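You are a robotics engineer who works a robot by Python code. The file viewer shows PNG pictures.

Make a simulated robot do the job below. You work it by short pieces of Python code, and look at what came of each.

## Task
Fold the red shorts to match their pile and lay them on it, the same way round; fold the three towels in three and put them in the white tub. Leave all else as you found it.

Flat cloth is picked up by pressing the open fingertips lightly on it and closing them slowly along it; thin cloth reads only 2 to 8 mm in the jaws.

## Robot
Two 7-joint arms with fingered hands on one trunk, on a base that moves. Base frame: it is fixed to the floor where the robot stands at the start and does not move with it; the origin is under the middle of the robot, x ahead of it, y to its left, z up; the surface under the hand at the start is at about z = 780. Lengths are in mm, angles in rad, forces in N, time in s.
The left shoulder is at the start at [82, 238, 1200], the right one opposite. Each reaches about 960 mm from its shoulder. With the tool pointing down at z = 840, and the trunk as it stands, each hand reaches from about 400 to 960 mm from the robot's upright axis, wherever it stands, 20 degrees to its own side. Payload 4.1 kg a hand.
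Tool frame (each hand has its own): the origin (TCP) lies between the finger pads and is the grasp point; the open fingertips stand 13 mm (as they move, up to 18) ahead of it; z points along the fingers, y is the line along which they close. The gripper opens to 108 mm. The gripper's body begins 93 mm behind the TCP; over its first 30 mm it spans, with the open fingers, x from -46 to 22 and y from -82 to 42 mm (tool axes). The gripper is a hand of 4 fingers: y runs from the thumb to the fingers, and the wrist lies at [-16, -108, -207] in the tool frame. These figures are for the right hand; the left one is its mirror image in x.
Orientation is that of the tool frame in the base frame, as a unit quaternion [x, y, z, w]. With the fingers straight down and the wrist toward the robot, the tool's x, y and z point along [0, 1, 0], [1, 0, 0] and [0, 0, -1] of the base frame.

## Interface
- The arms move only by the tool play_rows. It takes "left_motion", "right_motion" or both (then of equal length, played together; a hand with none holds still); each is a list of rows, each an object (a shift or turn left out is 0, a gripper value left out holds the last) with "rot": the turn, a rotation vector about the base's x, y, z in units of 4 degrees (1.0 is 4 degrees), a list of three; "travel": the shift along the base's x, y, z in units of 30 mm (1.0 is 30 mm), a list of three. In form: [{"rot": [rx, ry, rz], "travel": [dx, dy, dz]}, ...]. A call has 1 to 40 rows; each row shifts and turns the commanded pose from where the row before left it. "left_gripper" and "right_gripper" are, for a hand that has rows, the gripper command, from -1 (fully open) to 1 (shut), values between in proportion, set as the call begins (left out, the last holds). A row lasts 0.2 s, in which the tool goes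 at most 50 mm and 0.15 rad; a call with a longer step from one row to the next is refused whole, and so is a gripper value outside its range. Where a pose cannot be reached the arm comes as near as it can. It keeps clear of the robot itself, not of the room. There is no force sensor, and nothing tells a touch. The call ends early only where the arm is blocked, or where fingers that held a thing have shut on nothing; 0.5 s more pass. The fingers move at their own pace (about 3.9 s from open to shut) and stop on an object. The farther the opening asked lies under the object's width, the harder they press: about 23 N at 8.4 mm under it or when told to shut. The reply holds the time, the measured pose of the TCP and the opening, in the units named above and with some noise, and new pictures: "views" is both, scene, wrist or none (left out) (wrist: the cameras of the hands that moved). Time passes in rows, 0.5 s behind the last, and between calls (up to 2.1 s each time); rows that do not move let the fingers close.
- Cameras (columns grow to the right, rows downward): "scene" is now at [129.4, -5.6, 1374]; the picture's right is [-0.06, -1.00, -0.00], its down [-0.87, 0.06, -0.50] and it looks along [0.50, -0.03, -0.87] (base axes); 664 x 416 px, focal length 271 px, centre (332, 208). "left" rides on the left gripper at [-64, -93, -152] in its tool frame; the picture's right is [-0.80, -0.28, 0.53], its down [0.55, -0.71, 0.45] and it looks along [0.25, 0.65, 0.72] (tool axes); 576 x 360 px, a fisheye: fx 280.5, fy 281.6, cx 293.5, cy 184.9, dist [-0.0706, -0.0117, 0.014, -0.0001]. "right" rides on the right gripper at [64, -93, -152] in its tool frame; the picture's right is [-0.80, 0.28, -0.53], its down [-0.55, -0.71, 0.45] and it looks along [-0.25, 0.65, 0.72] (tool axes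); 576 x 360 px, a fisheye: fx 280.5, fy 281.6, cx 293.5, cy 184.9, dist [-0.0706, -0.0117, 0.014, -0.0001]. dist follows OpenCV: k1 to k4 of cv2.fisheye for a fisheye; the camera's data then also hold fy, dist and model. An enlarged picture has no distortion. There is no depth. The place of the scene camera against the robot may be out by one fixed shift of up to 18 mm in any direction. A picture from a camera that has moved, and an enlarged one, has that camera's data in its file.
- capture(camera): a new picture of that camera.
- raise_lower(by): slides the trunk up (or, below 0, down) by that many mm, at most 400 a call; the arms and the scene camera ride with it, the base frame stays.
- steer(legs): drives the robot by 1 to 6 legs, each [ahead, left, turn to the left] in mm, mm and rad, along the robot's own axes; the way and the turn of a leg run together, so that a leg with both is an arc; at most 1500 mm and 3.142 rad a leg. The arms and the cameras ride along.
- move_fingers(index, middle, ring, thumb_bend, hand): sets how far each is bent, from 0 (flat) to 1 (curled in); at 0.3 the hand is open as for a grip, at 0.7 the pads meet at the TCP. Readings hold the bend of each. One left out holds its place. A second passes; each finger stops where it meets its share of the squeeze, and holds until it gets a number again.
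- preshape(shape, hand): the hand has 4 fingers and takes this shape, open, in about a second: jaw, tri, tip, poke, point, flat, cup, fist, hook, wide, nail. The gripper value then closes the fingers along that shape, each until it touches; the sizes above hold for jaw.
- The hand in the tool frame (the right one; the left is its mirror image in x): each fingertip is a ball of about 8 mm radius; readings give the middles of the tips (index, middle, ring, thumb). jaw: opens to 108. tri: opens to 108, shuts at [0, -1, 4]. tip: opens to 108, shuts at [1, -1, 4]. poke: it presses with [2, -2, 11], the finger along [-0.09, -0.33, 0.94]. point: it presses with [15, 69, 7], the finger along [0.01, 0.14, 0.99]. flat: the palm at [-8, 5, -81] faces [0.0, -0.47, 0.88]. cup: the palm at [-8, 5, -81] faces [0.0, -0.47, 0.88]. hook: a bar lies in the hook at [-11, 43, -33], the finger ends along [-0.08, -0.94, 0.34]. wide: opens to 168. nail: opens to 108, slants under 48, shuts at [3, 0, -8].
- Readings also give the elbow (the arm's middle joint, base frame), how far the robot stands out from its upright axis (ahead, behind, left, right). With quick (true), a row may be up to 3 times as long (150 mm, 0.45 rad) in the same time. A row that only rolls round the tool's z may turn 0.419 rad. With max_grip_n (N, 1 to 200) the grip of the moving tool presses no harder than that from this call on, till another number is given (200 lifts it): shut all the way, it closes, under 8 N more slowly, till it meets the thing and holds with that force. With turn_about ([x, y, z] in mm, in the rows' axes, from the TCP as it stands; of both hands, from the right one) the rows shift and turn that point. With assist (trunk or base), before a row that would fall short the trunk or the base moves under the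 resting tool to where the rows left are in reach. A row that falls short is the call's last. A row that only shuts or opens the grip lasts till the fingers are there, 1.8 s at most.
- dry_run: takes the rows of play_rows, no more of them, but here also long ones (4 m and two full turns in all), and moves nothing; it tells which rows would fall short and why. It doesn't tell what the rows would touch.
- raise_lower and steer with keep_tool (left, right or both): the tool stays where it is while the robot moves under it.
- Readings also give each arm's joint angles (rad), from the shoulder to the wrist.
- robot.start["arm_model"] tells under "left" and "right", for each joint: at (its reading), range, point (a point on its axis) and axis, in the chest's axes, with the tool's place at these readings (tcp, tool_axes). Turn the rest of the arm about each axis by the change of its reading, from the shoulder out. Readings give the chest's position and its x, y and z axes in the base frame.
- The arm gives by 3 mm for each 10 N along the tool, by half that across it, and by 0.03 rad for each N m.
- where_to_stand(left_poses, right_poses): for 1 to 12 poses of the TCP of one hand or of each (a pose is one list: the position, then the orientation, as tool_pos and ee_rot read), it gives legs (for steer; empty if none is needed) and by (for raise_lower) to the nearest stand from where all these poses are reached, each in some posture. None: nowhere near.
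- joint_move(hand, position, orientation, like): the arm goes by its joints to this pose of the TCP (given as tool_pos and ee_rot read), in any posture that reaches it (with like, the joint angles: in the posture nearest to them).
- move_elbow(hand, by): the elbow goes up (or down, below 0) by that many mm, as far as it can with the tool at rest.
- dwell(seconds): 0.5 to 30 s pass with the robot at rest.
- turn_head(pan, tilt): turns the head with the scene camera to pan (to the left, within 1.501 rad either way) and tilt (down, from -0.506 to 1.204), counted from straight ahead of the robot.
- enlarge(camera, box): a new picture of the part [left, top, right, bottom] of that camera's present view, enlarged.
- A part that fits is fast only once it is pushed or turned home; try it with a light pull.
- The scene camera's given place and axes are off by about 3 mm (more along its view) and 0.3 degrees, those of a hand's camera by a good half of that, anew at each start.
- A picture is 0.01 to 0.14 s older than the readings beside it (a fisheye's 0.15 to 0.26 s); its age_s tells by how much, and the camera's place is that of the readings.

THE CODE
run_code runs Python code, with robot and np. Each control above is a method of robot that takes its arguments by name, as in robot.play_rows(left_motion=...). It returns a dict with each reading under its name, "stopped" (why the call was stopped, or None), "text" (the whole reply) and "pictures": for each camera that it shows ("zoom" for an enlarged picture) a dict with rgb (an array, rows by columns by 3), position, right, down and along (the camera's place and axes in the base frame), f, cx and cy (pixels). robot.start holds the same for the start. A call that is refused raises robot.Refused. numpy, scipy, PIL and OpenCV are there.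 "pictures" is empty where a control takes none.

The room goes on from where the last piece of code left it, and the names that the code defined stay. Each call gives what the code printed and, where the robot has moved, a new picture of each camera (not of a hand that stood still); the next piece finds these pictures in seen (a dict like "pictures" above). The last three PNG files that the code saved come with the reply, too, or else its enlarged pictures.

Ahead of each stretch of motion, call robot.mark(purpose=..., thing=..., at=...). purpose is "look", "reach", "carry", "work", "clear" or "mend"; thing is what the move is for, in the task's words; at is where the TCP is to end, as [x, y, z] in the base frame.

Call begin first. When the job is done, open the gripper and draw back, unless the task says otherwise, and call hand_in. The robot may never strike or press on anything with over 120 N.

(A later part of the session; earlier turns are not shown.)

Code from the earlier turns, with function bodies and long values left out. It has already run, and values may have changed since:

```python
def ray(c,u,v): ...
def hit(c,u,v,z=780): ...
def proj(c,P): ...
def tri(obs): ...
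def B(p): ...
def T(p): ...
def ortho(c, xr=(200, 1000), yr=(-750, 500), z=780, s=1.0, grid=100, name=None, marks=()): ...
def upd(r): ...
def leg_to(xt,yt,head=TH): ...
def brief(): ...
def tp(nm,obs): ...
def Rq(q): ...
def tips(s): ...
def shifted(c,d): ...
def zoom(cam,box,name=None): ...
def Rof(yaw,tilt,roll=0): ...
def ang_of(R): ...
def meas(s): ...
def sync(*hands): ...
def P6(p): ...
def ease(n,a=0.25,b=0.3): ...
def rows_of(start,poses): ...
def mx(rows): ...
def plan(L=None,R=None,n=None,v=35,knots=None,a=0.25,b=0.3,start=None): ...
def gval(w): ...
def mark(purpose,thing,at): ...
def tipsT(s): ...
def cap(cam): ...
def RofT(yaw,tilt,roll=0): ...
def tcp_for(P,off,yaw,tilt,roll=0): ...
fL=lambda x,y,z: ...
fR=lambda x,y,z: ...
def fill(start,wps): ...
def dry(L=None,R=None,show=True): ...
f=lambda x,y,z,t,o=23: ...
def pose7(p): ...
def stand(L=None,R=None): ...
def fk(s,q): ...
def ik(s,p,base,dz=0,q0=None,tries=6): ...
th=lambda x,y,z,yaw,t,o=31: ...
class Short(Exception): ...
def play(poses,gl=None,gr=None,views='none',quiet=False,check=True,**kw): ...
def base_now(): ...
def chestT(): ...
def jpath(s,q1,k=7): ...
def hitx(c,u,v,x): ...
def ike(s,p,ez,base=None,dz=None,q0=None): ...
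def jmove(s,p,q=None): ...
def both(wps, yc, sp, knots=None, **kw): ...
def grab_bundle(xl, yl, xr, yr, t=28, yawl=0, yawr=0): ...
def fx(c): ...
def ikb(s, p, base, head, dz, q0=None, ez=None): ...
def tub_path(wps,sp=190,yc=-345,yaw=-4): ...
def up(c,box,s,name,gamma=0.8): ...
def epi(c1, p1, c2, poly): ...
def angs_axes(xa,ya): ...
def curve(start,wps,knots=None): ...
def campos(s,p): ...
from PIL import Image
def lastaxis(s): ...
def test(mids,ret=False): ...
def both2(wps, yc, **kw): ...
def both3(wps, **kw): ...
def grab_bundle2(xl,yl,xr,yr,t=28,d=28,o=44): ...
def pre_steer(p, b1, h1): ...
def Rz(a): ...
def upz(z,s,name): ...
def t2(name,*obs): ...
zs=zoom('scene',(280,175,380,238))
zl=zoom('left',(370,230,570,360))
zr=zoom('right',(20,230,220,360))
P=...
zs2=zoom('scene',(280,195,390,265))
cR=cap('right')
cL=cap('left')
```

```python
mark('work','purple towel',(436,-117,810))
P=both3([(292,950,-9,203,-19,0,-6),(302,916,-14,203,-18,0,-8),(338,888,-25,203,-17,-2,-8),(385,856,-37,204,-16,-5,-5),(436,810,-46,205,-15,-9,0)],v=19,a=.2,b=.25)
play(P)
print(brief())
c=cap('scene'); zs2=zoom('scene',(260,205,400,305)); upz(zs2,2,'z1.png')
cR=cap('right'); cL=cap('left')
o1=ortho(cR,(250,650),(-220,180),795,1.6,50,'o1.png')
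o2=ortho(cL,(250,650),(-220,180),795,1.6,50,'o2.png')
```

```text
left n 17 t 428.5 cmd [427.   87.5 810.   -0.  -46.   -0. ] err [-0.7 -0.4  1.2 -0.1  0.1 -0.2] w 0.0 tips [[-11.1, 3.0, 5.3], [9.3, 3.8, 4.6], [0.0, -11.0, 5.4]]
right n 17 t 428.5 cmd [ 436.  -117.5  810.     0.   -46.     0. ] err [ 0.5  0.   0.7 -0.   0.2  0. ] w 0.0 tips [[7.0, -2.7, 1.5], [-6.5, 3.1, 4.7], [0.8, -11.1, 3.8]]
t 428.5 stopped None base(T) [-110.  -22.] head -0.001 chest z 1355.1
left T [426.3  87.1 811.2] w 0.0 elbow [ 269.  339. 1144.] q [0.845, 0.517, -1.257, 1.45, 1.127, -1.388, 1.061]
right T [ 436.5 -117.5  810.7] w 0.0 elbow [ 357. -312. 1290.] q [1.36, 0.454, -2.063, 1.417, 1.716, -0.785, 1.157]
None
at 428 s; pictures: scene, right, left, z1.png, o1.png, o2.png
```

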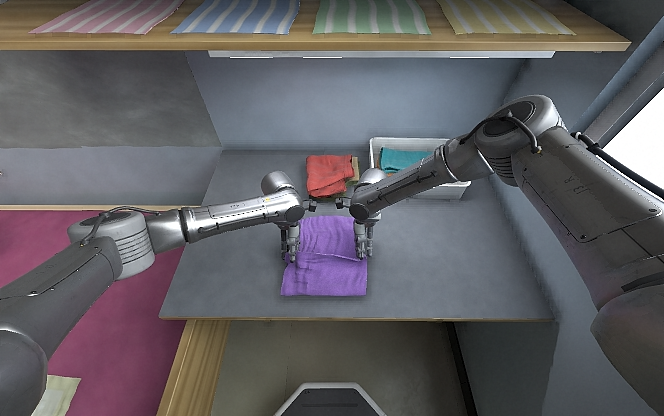

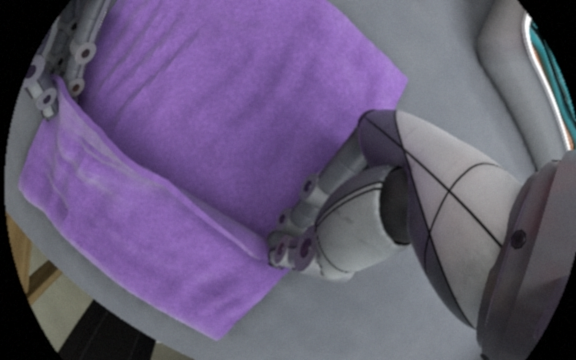

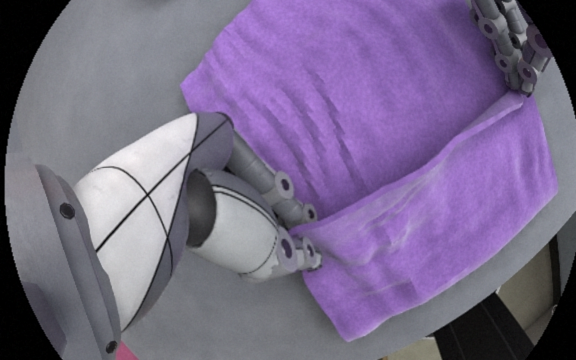

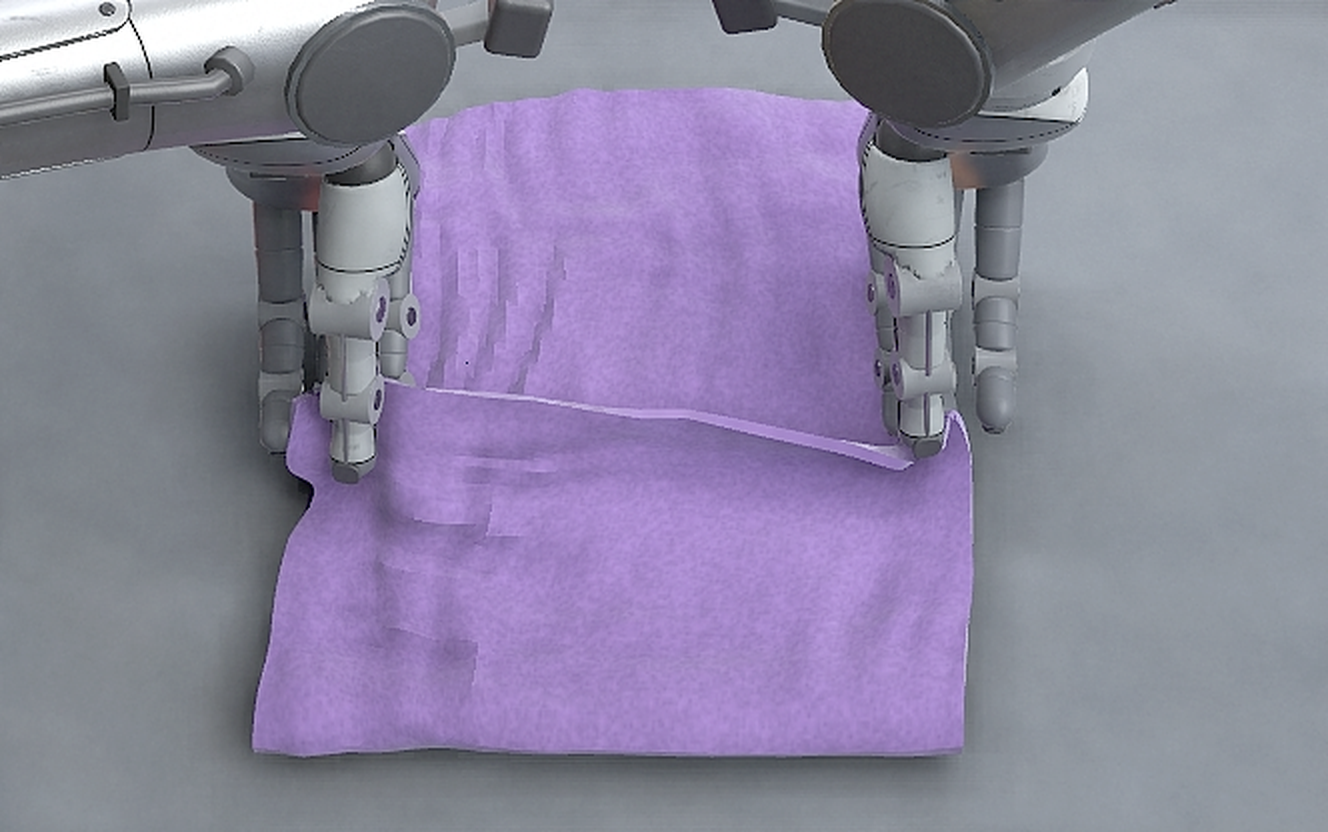

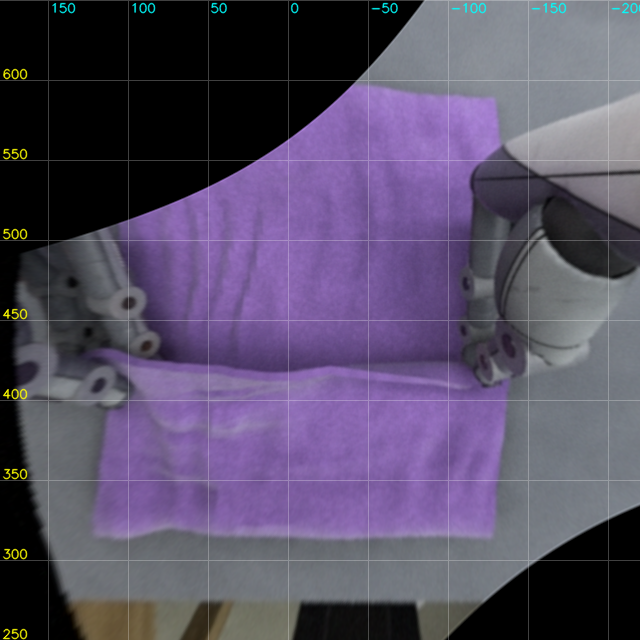

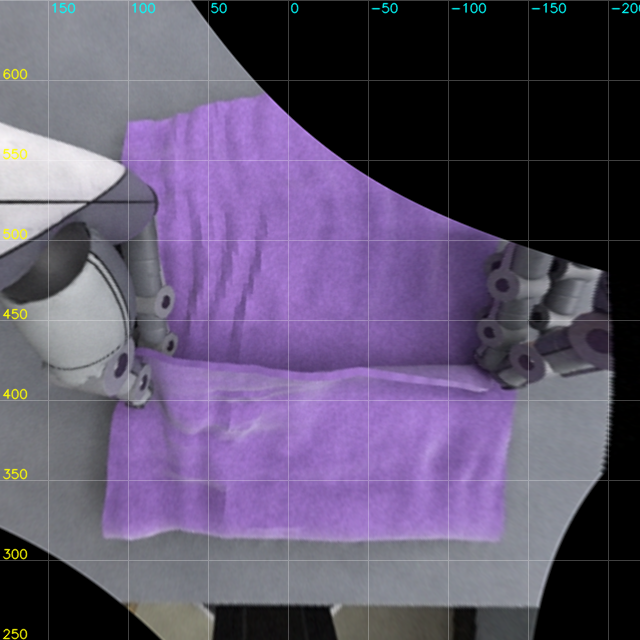

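```python
mark('clear','purple towel',(560,-108,835))
play(plan(L=[(429,87,819,0,-46,0)],R=[(429,-115,821,0,-46,0)],n=5),gl=28,gr=33)
mark('reach','purple towel',(577,-106,792))
play(plan(L=[(432,85,814,0,-25,0),(460,84,810,0,-14,0),(492,83,808,0,-8,0),(525,82,835,0,-6,0),(562,80,835,0,-4,0)],R=[(424,-108,813,0,-25,0),(455,-107,809,0,-14,0),(492,-107,808,0,-8,0),(527,-107,835,0,-6,0),(568,-107,835,0,-4,0)],v=18),gl=31,gr=31)
print(brief())
c=cap('scene'); zs2=zoom('scene',(260,205,400,305)); upz(zs2,2,'z1.png')
cR=cap('right'); cL=cap('left')
o1=ortho(cR,(300,700),(-220,180),787,1.6,50,'o1.png',marks=())
o2=ortho(cL,(300,700),(-220,180),787,1.6,50,'o2.png',marks=())
```

```text
left n 5 t 429.9 cmd [429.  87. 819.  -0. -46.  -0.] err [-0.7 -0.2  0.8 -0.2  0.2 -0.3] w 28.0 tips [[-8.4, 22.0, 4.2], [10.2, 21.9, 4.0], [0.2, -22.6, 2.2]]
right n 5 t 429.9 cmd [ 429. -115.  821.   -0.  -46.   -0.] err [ 0.4 -0.8  0.2 -0.   0.3  0.1] w 34.0 tips [[9.4, 23.9, 3.8], [-10.4, 23.8, 3.4], [-2.4, -25.1, 3.4]]
left n 20 t 434.4 cmd [562.  80. 835.   0.  -4.   0.] err [-0.6 -0.2  1.  -0.2 -0.1 -0.1] w 29.6 tips [[-7.7, 22.9, 3.5], [9.9, 22.7, 3.7], [1.1, -23.9, 2.9]]
right n 20 t 434.4 cmd [ 568. -107.  835.    0.   -4.   -0.] err [ 0.7 -1.1  0.2 -0.  -0.  -0.2] w 32.0 tips [[8.9, 22.8, 3.4], [-10.8, 23.6, 4.1], [-1.5, -24.0, 3.0]]
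t 434.4 stopped None base(T) [-110.  -22.] head -0.001 chest z 1354.7
left T [561.4  79.8 836. ] w 29.6 elbow [ 256.  353. 1134.] q [0.801, 0.546, -1.309, 1.496, 0.358, -1.079, 1.37]
right T [ 568.7 -108.1  835.2] w 32.0 elbow [ 348. -346. 1280.] q [1.311, 0.529, -2.103, 1.487, 0.511, -0.764, 2.042]
None
at 434 s; pictures: scene, right, left, z1.png, o1.png, o2.png
```

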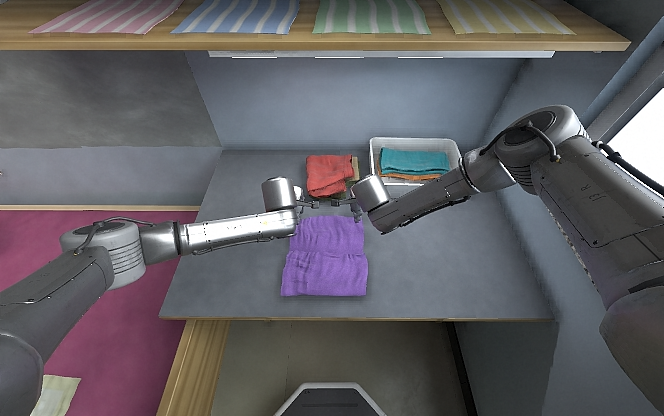

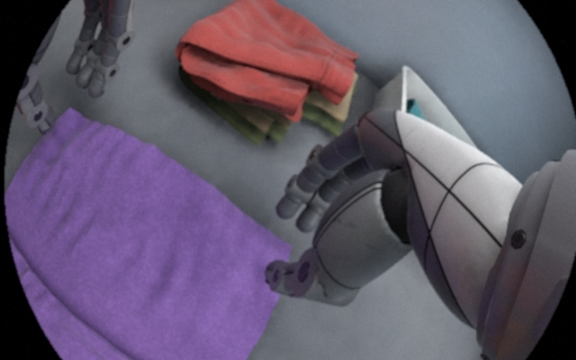

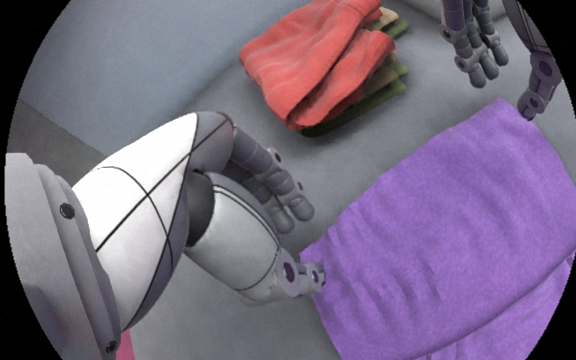

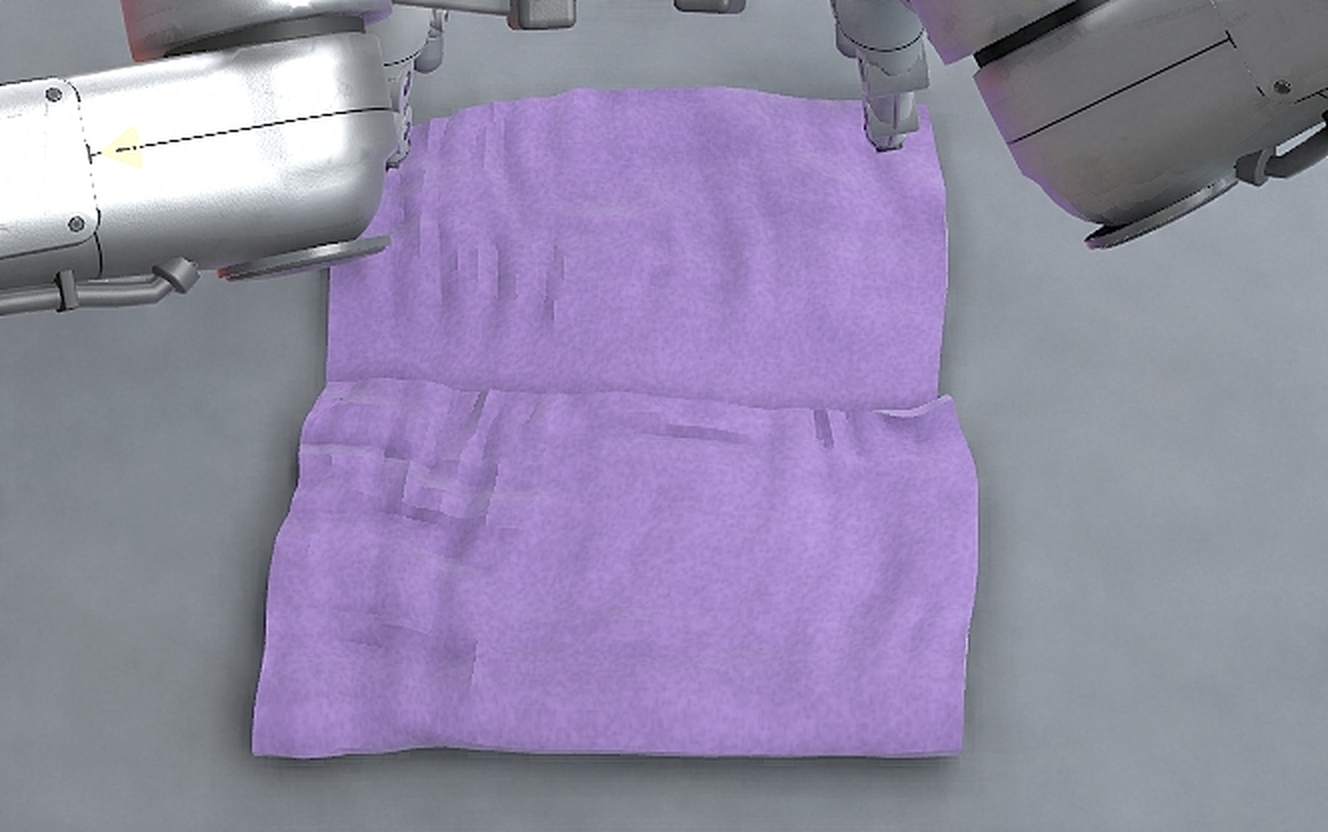

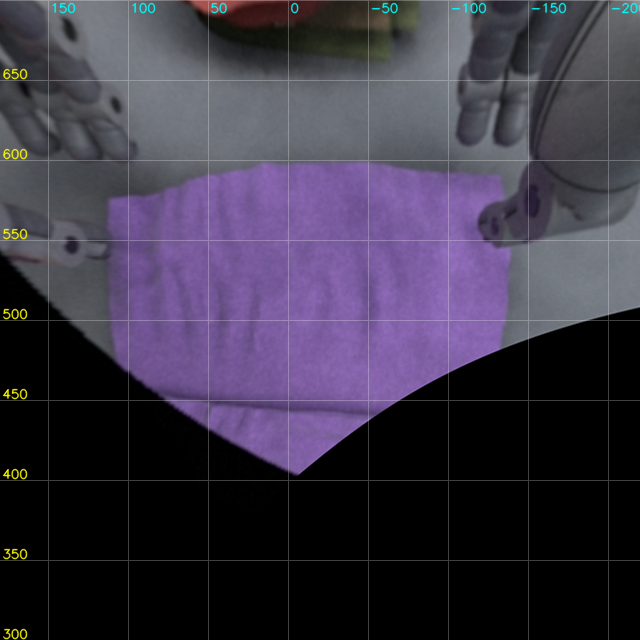

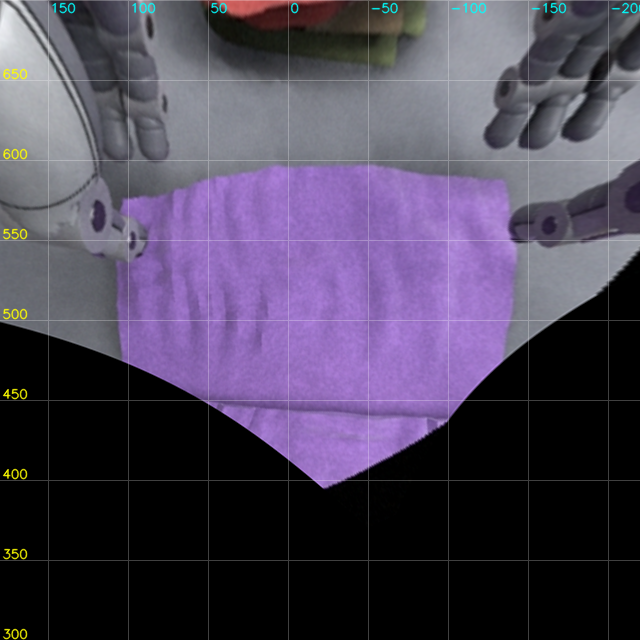

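```python
gl_=(568,79,792,0,-3,0); gr_=(578,-109,792,0,-3,0)
Lf=[(552,80,812,0,-1,0),(526,81,843,0,3,0),(480,84,880,0,14,0),(447,86,886,0,22,0),(403,88,860,0,34,0),(364,90,822,0,43,0)]
Rf=[(562,-108,812,0,-1,0),(535,-108,845,0,3,0),(480,-107,888,0,14,0),(442,-106,895,0,22,0),(392,-105,865,0,34,0),(348,-104,822,0,43,0)]
rest=[(322,820,22),(298,818,14),(335,808,28),(400,875,26)]
r=dry(L=[gl_]+Lf+[(x+8,85,z,0,t,0) for x,z,t in rest],R=[gr_]+Rf+[(x,-104,z,0,t,0) for x,z,t in rest])
```

```text
every row is in reach
at 434 s; pictures: scene
```

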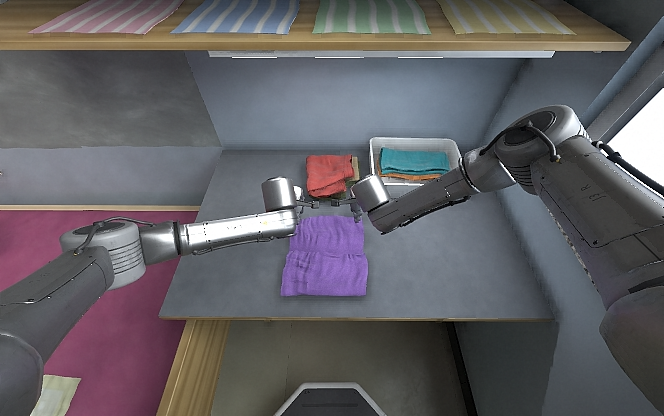

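```python
mark('reach','purple towel',gr_)
play(plan(L=[(566,79,812,0,-3,0),gl_],R=[(576,-109,812,0,-3,0),gr_],v=13,b=0.45))
play({'left':np.array([gl_]*7,float),'right':np.array([gr_]*7,float)},gl=0,gr=0)
mark('work','purple towel',Rf[-1])
play(plan(L=Lf[:2],R=Rf[:2],v=16,b=0.15))
cR=cap('right'); cL=cap('left')
Image.fromarray(cR['rgb']).resize((1152,720),Image.LANCZOS).save('r.png'); Image.fromarray(cL['rgb']).resize((1152,720),Image.LANCZOS).save('l.png')
zs2=zoom('scene',(260,205,400,305)); upz(zs2,2,'z1.png')
```

```text
left n 5 t 435.8 cmd [568.  79. 792.  -0.  -3.  -0.] err [-0.4 -0.4  2.1 -0.2  0.1 -0.1] w 30.0 tips [[-7.8, 21.5, 4.1], [9.9, 22.7, 3.7], [2.0, -24.3, 3.0]]
right n 5 t 435.8 cmd [ 578. -109.  792.   -0.   -3.   -0.] err [ 0.7 -0.7  2.2  0.1 -0.1 -0.1] w 32.0 tips [[8.9, 22.8, 3.4], [-10.8, 23.6, 4.1], [-1.5, -24.0, 3.0]]
left n 7 t 439.3 cmd [568.  79. 792.   0.  -3.   0.] err [-0.6 -0.5  2.1 -0.2  0.1 -0.1] w 0.0 tips [[-8.7, 2.2, 3.7], [13.9, -1.6, 4.0], [-0.7, -13.8, 2.8]]
right n 7 t 439.3 cmd [ 578. -109.  792.    0.   -3.    0.] err [ 0.4 -0.6  2.6  0.1 -0.2 -0.1] w 0.0 tips [[9.7, 0.4, 4.0], [-8.0, 0.3, 4.7], [0.2, -12.6, 3.5]]
left n 6 t 441.0 cmd [526.  81. 843.  -0.   3.   0.] err [-0.8  0.3  1.5  0.1 -0.1 -0.2] w 0.0 tips [[-8.7, 2.2, 3.7], [13.9, -1.6, 4.0], [-0.7, -13.8, 2.8]]
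right n 6 t 441.0 cmd [ 535. -108.  845.   -0.    3.   -0.] err [ 0.6 -0.4  0.2 -0.  -0.2 -0.1] w 0.0 tips [[10.3, 2.3, 4.1], [-8.0, 0.3, 4.7], [0.2, -12.6, 3.5]]
at 441 s; pictures: scene, right, left, r.png, l.png, z1.png
```

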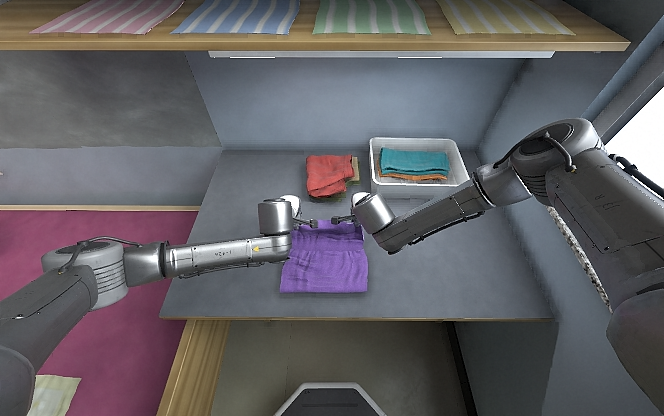

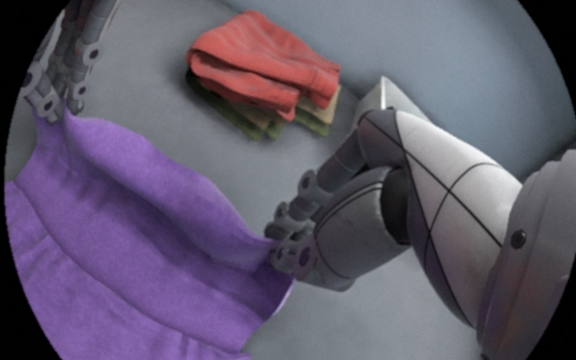

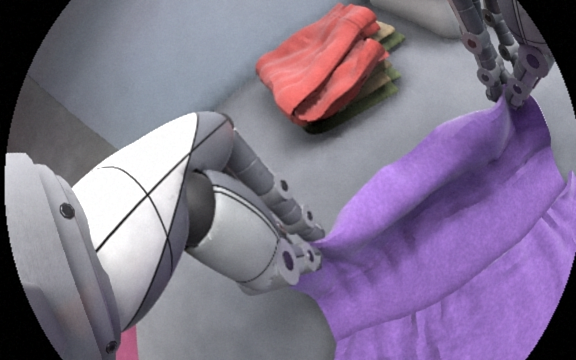

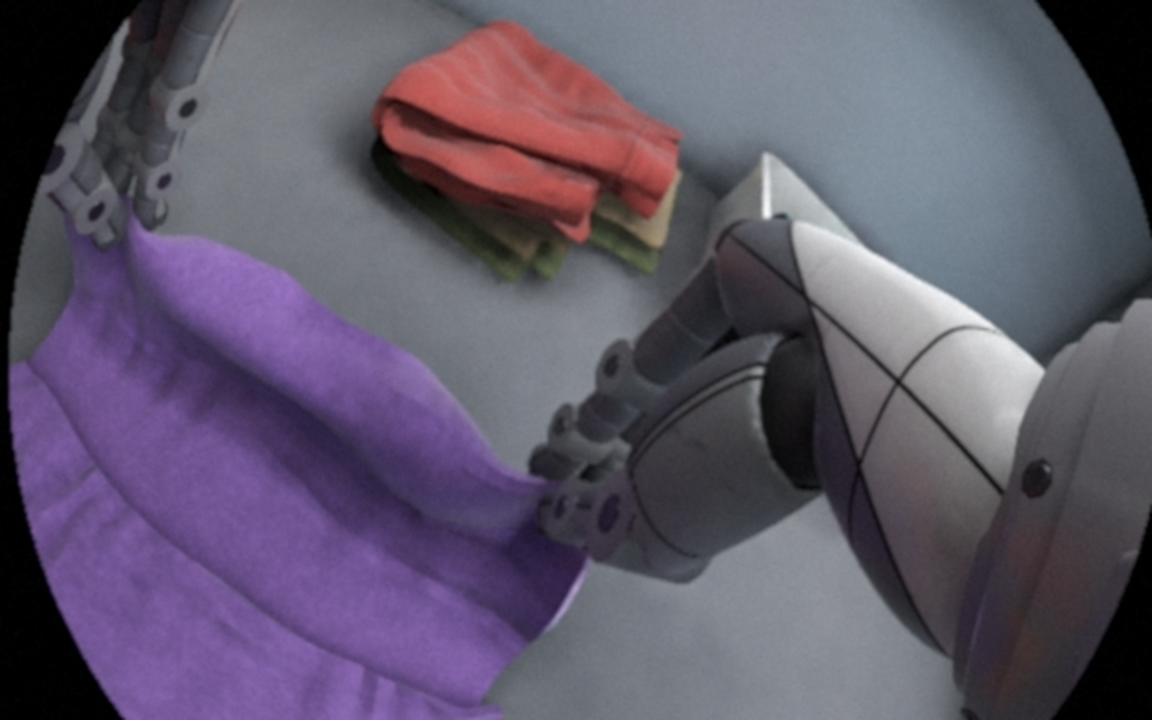

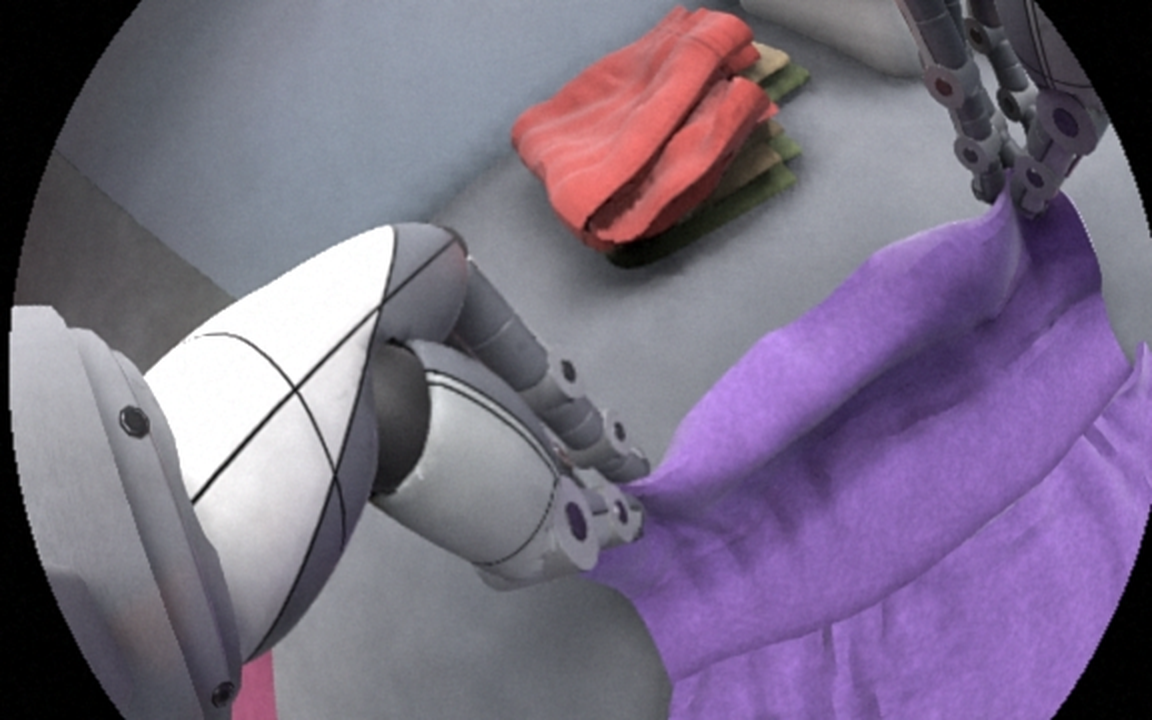

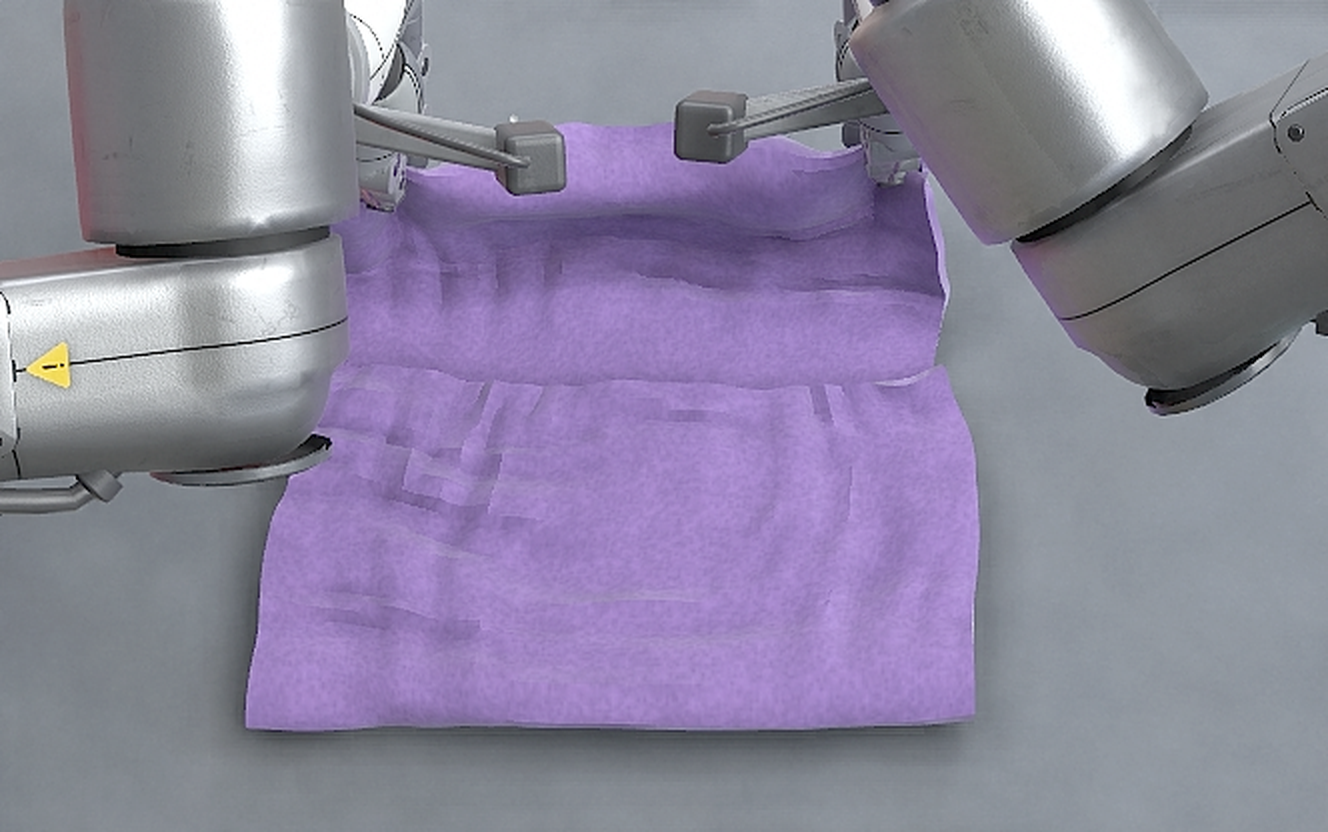

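```python
Rf2=Rf[2:-1]+[(352,-105,822,0,43,0)]
play(plan(L=Lf[2:],R=Rf2,v=18,a=.15,b=.3))
print(brief())
c=cap('scene'); zs2=zoom('scene',(260,225,400,315)); upz(zs2,2,'z1.png')
```

```text
left n 17 t 444.9 cmd [364.  90. 822.   0.  43.  -0.] err [-0.5 -0.1  0.9  0.3 -0.1 -0.2] w 0.0 tips [[-8.7, 2.2, 3.7], [14.4, 0.1, 3.8], [-1.6, -12.4, 1.1]]
right n 17 t 444.9 cmd [ 352. -105.  822.    0.   43.    0.] err [ 0.2 -0.3  0.4  0.2  0.1  0.2] w 0.0 tips [[10.3, 2.3, 4.1], [-8.2, 2.0, 5.0], [1.0, -12.0, 3.9]]
t 444.9 stopped None base(T) [-110.  -22.] head -0.001 chest z 1354.6
left T [363.5  89.9 822.9] w 0.0 elbow [  82.  403. 1039.] q [0.305, 0.6, -1.529, 1.609, -1.122, -1.365, 2.086]
right T [ 352.2 -105.3  822.4] w 0.0 elbow [ 189. -402. 1072.] q [0.623, 0.511, -1.997, 1.63, -0.822, -1.721, 2.271]
None
at 445 s; pictures: scene, right, left, z1.png
```

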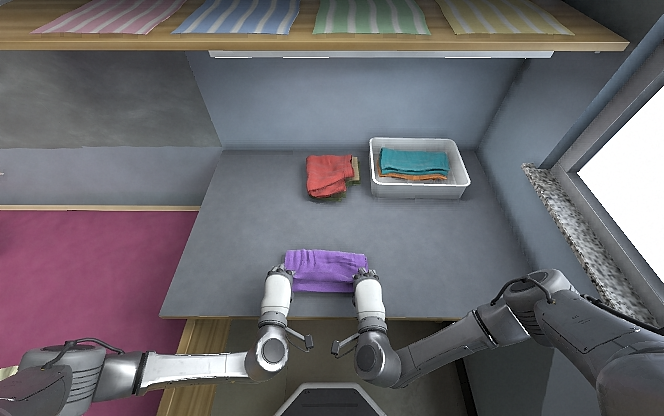

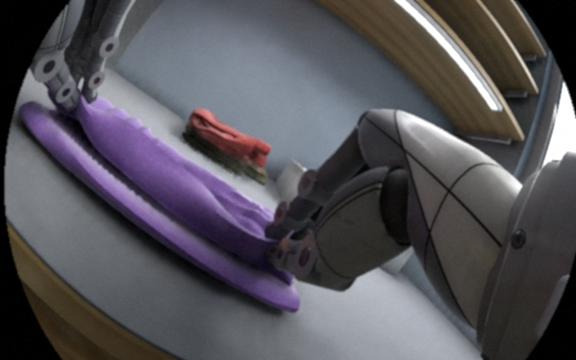

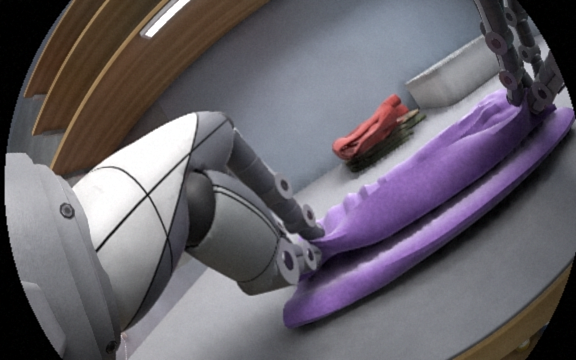

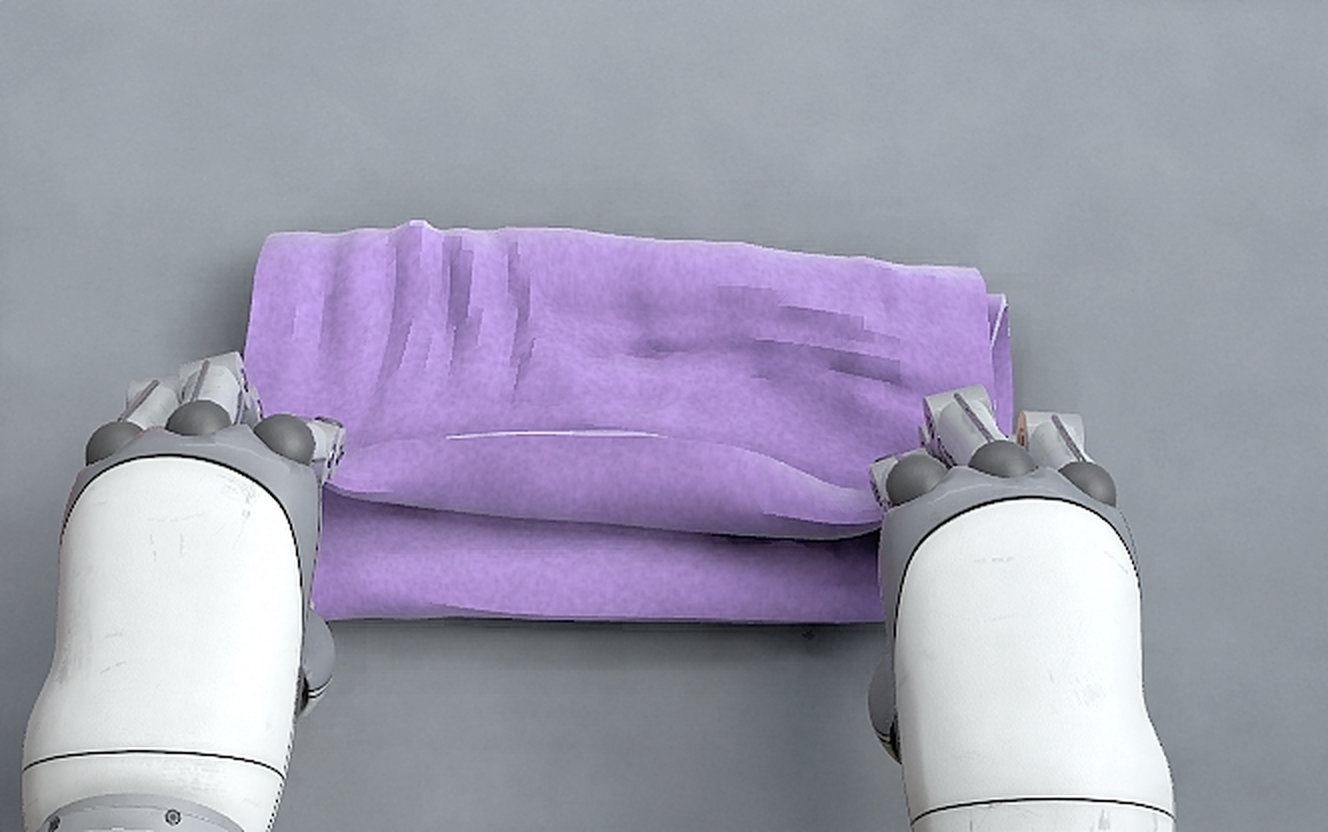

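```python
for u,v,z in [(268,235,800),(600,232,800),(978,268,800),(600,622,790),(600,520,805)]: print((u,v),T(hit(zs2,u/2,v/2,z)).round())
mark('clear','purple towel',(312,-100,842))
play(both3([(346,829,38,195,-7.5,12,0)],n=5),gl=26,gr=26)
play(both3([(324,820,22,192,-7,11,0),(302,818,14,188,-7,8,0),(299,830,16,187,-7,6,0),(310,842,20,187,-7,3,0)],v=13))
c=cap('scene'); zs2=zoom('scene',(260,225,400,315)); upz(zs2,2,'z1.png')
cR=cap('right'); cL=cap('left')
Image.fromarray(cR['rgb']).resize((1152,720),Image.LANCZOS).save('r.png'); Image.fromarray(cL['rgb']).resize((1152,720),Image.LANCZOS).save('l.png')
```

```text
(268, 235) [454. 107. 800.]
(600, 232) [455.  -4. 800.]
(978, 268) [ 442. -131.  800.]
(600, 622) [325.  -7. 790.]
(600, 520) [351.  -7. 805.]
left n 5 t 446.4 cmd [358.  90. 829.   0.  38.  -0.] err [ 0.   0.3  0.6  0.3 -0.1 -0.3] w 27.2 tips [[-9.1, 21.0, 4.6], [10.5, 21.5, 5.2], [1.0, -21.8, 2.6]]
right n 5 t 446.4 cmd [ 346. -105.  829.    0.   38.   -0.] err [ 0.4 -0.7  0.5 -0.2 -0.1  0.2] w 28.4 tips [[8.9, 21.7, 5.0], [-10.9, 21.2, 3.5], [-1.3, -21.2, 2.7]]
left n 10 t 448.9 cmd [313.   86.5 842.   -0.   20.    0. ] err [-0.9 -0.2  1.1  0.   0.1 -0.1] w 26.8 tips [[-9.1, 21.0, 4.6], [10.5, 21.5, 5.2], [1.0, -21.8, 2.6]]
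right n 10 t 448.9 cmd [ 310.  -100.5  842.     0.    20.     0. ] err [ 0.6 -0.6  0.8 -0.   0.   0.1] w 28.4 tips [[8.9, 21.7, 5.0], [-10.9, 21.2, 3.5], [-1.3, -21.2, 2.7]]
at 449 s; pictures: scene, right, left, z1.png, r.png, l.png
```

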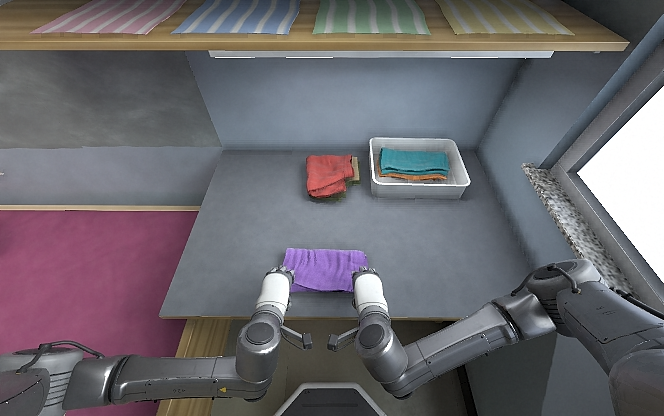

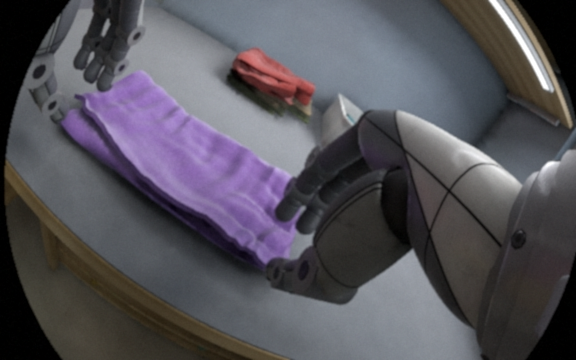

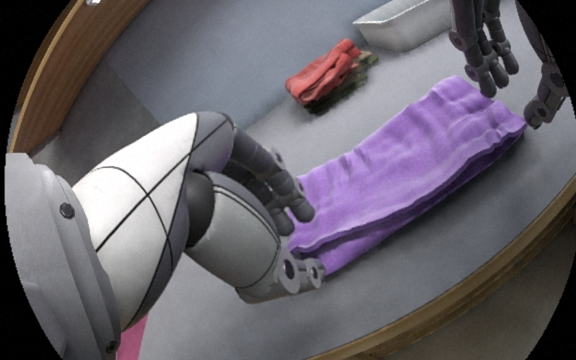

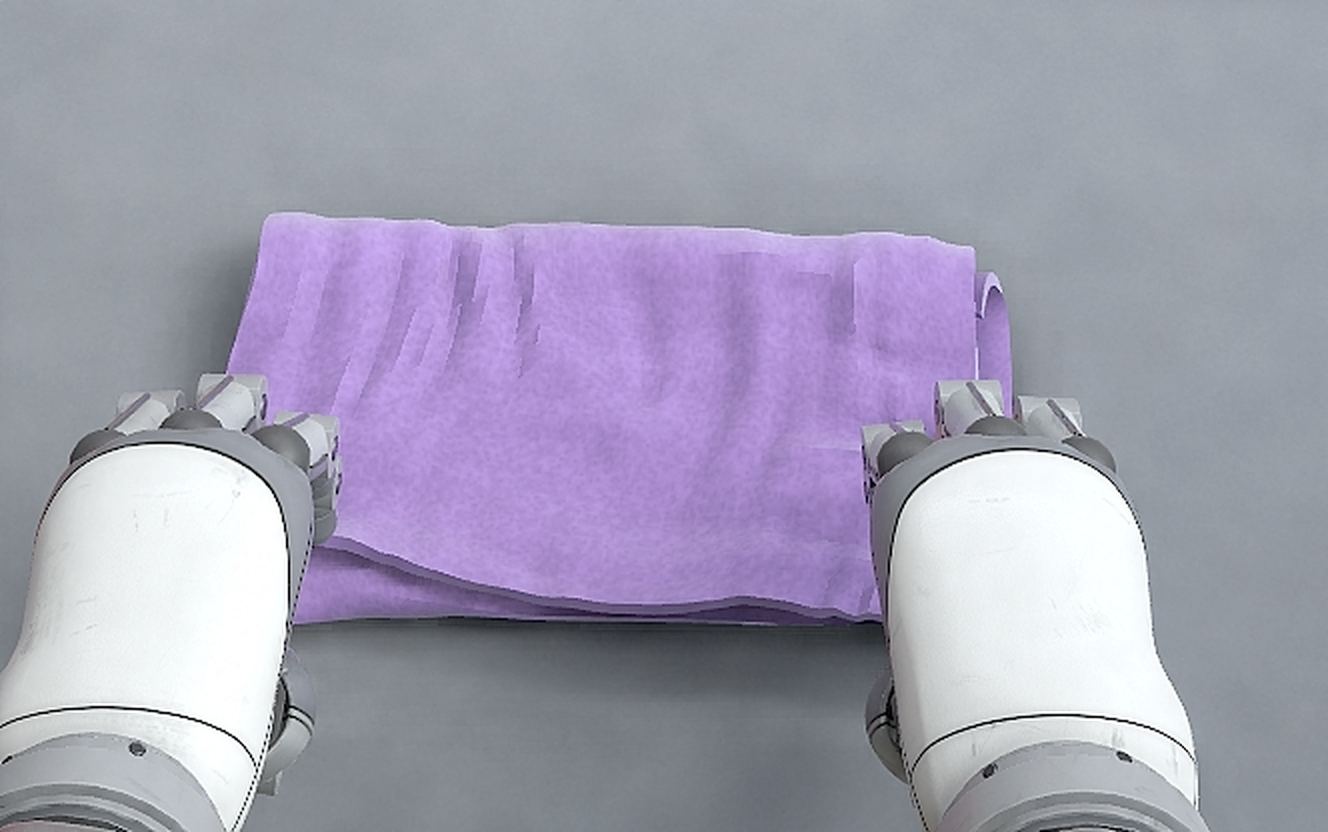

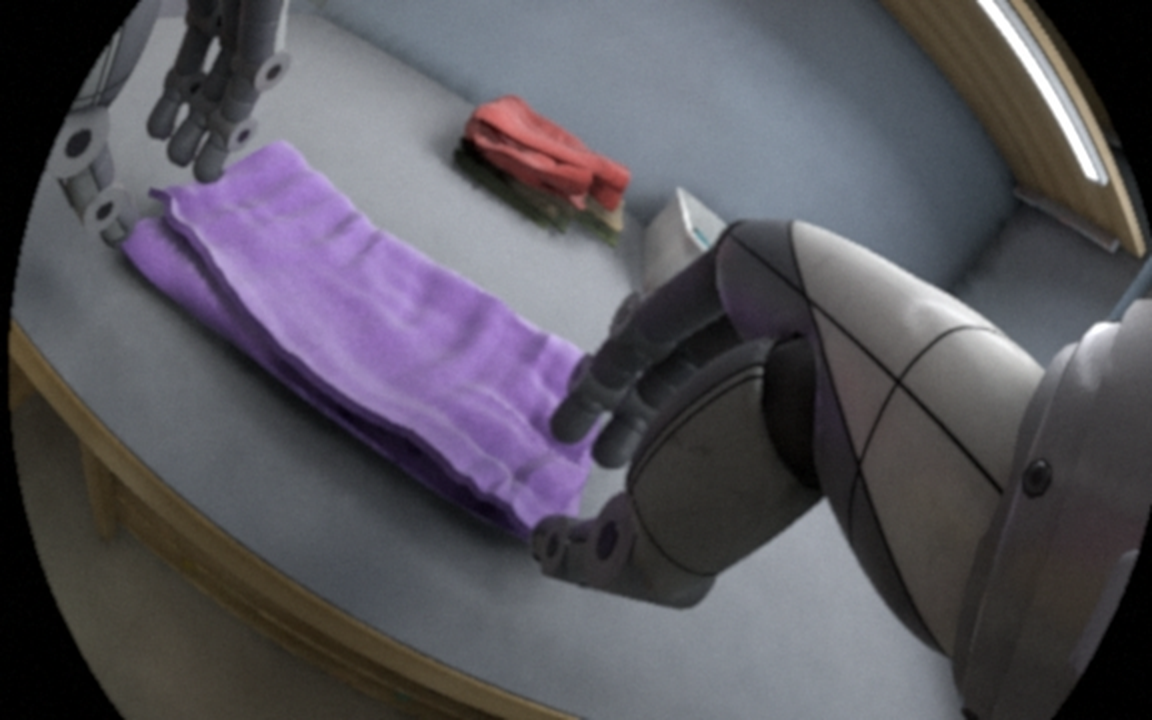

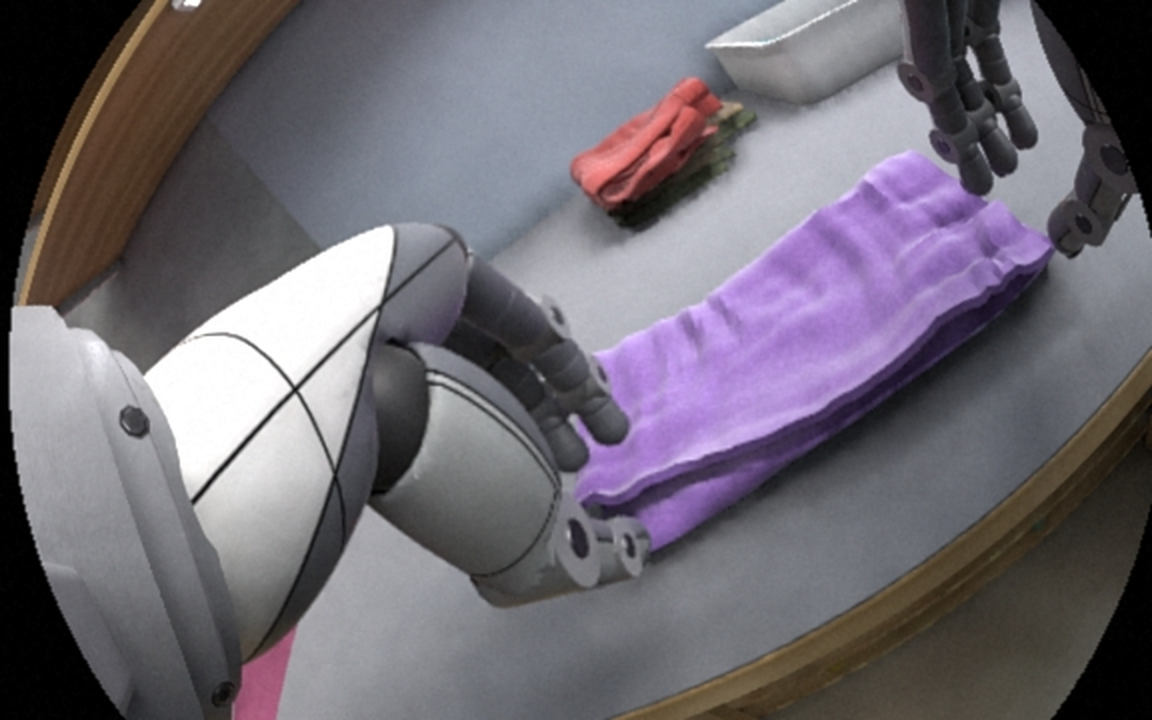

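```python
for u,v,z in [(300,624,790),(600,622,790),(880,624,790),(335,540,812),(420,570,810),(860,615,808),(230,370,800),(1012,400,792),(975,247,800)]: print((u,v),T(hit(zs2,u/2,v/2,z)).round())
def grab_bundle3(xl,yl,dl,xr,yr,dr,t=28,o=46):
    a0=th(xl-13,yl,791,0,t,o/2+8); b0=th(xr-13,yr,791,0,t,o/2+8)
    a1=th(xl+dl-27,yl,790,0,t,o/2+8); b1=th(xr+dr-27,yr,790,0,t,o/2+8)
    a2=th(xl+dl,yl,790,0,t,15); b2=th(xr+dr,yr,790,0,t,15)
    u_=np.r_[-3,0,16,0,0,0]
    play(plan(L=[a0+u_,a0,a1],R=[b0+u_,b0,b1],v=12,b=0.3),gl=o,gr=o)
    p=plan(L=[a2],R=[b2],n=5,a=0.1,b=0.1)
    p={'left':np.vstack([p['left']]+[a2]*3),'right':np.vstack([p['right']]+[b2]*3)}
    play(p,gl=0,gr=0)
mark('reach','purple towel',(363,-103,799))
grab_bundle3(325,84,33,324,-103,27)
mark('carry','purple towel',(405,-103,875))
play(plan(L=[(381,84,835,0,27,0),(407,84,872,0,26,0)],R=[(375,-103,835,0,27,0),(404,-103,875,0,26,0)],v=18,b=0.15))
cR=cap('right'); cL=cap('left')
Image.fromarray(cR['rgb']).resize((1152,720),Image.LANCZOS).save('r.png'); Image.fromarray(cL['rgb']).resize((1152,720),Image.LANCZOS).save('l.png')
print(brief())
```

```text
(300, 624) [324.  85. 790.]
(600, 622) [325.  -7. 790.]
(880, 624) [324. -93. 790.]
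(335, 540) [342.  73. 812.]
(420, 570) [333.  47. 810.]
(860, 615) [320. -86. 808.]
(230, 370) [404. 114. 800.]
(1012, 400) [ 398. -139.  792.]
(975, 247) [ 450. -130.  800.]
left n 10 t 451.3 cmd [357.   84.  807.2  -0.   28.   -0. ] err [-0.5  0.3  1.2  0.1 -0.1 -0. ] w 44.8 tips [[-9.3, 29.7, 5.3], [10.5, 31.2, 3.9], [2.8, -30.7, 3.0]]
right n 10 t 451.3 cmd [ 350.  -103.   807.2    0.    28.    -0. ] err [ 0.7 -1.   0.9 -0.1 -0.1  0. ] w 45.6 tips [[8.8, 29.2, 3.4], [-10.4, 30.6, 5.0], [-3.1, -30.8, 3.0]]
left n 8 t 453.5 cmd [369.8  84.  799.7   0.   28.    0. ] err [ 0.1 -0.9  2.9  0.1  0.1 -0.1] w 0.0 tips [[-10.4, 4.7, 4.9], [9.8, 5.7, 6.0], [0.8, -16.9, 4.3]]
right n 8 t 453.5 cmd [ 362.8 -103.   799.7    0.    28.     0. ] err [ 1.1 -1.2  3.2 -0.2  0.2  0.2] w 4.0 tips [[9.9, 7.7, 5.2], [-8.6, 8.9, 6.1], [-1.7, -19.1, 4.2]]
left n 6 t 455.2 cmd [407.  84. 872.   0.  26.  -0.] err [-0.4 -0.6  1.5  0.1 -0.1  0. ] w 0.0 tips [[-10.3, 4.6, 4.6], [7.9, 4.6, 5.4], [-0.5, -14.7, 4.0]]
right n 6 t 455.2 cmd [ 404. -103.  875.    0.   26.   -0.] err [ 0.4 -0.9  0.7  0.1  0.3  0.1] w 0.0 tips [[8.9, 3.8, 5.1], [-6.1, 7.0, 5.9], [0.0, -16.5, 4.2]]
t 455.2 stopped None base(T) [-110.  -22.] head -0.001 chest z 1355.2
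left T [406.6  83.4 873.5] w 0.0 elbow [ 127.  417. 1069.] q [0.426, 0.66, -1.428, 1.904, -0.628, -1.332, 1.749]
right T [ 404.4 -103.9  875.7] w 0.0 elbow [ 234. -434. 1133.] q [0.777, 0.642, -1.848, 1.925, -0.463, -1.553, 2.079]
None
at 455 s; pictures: scene, right, left, r.png, l.png
```

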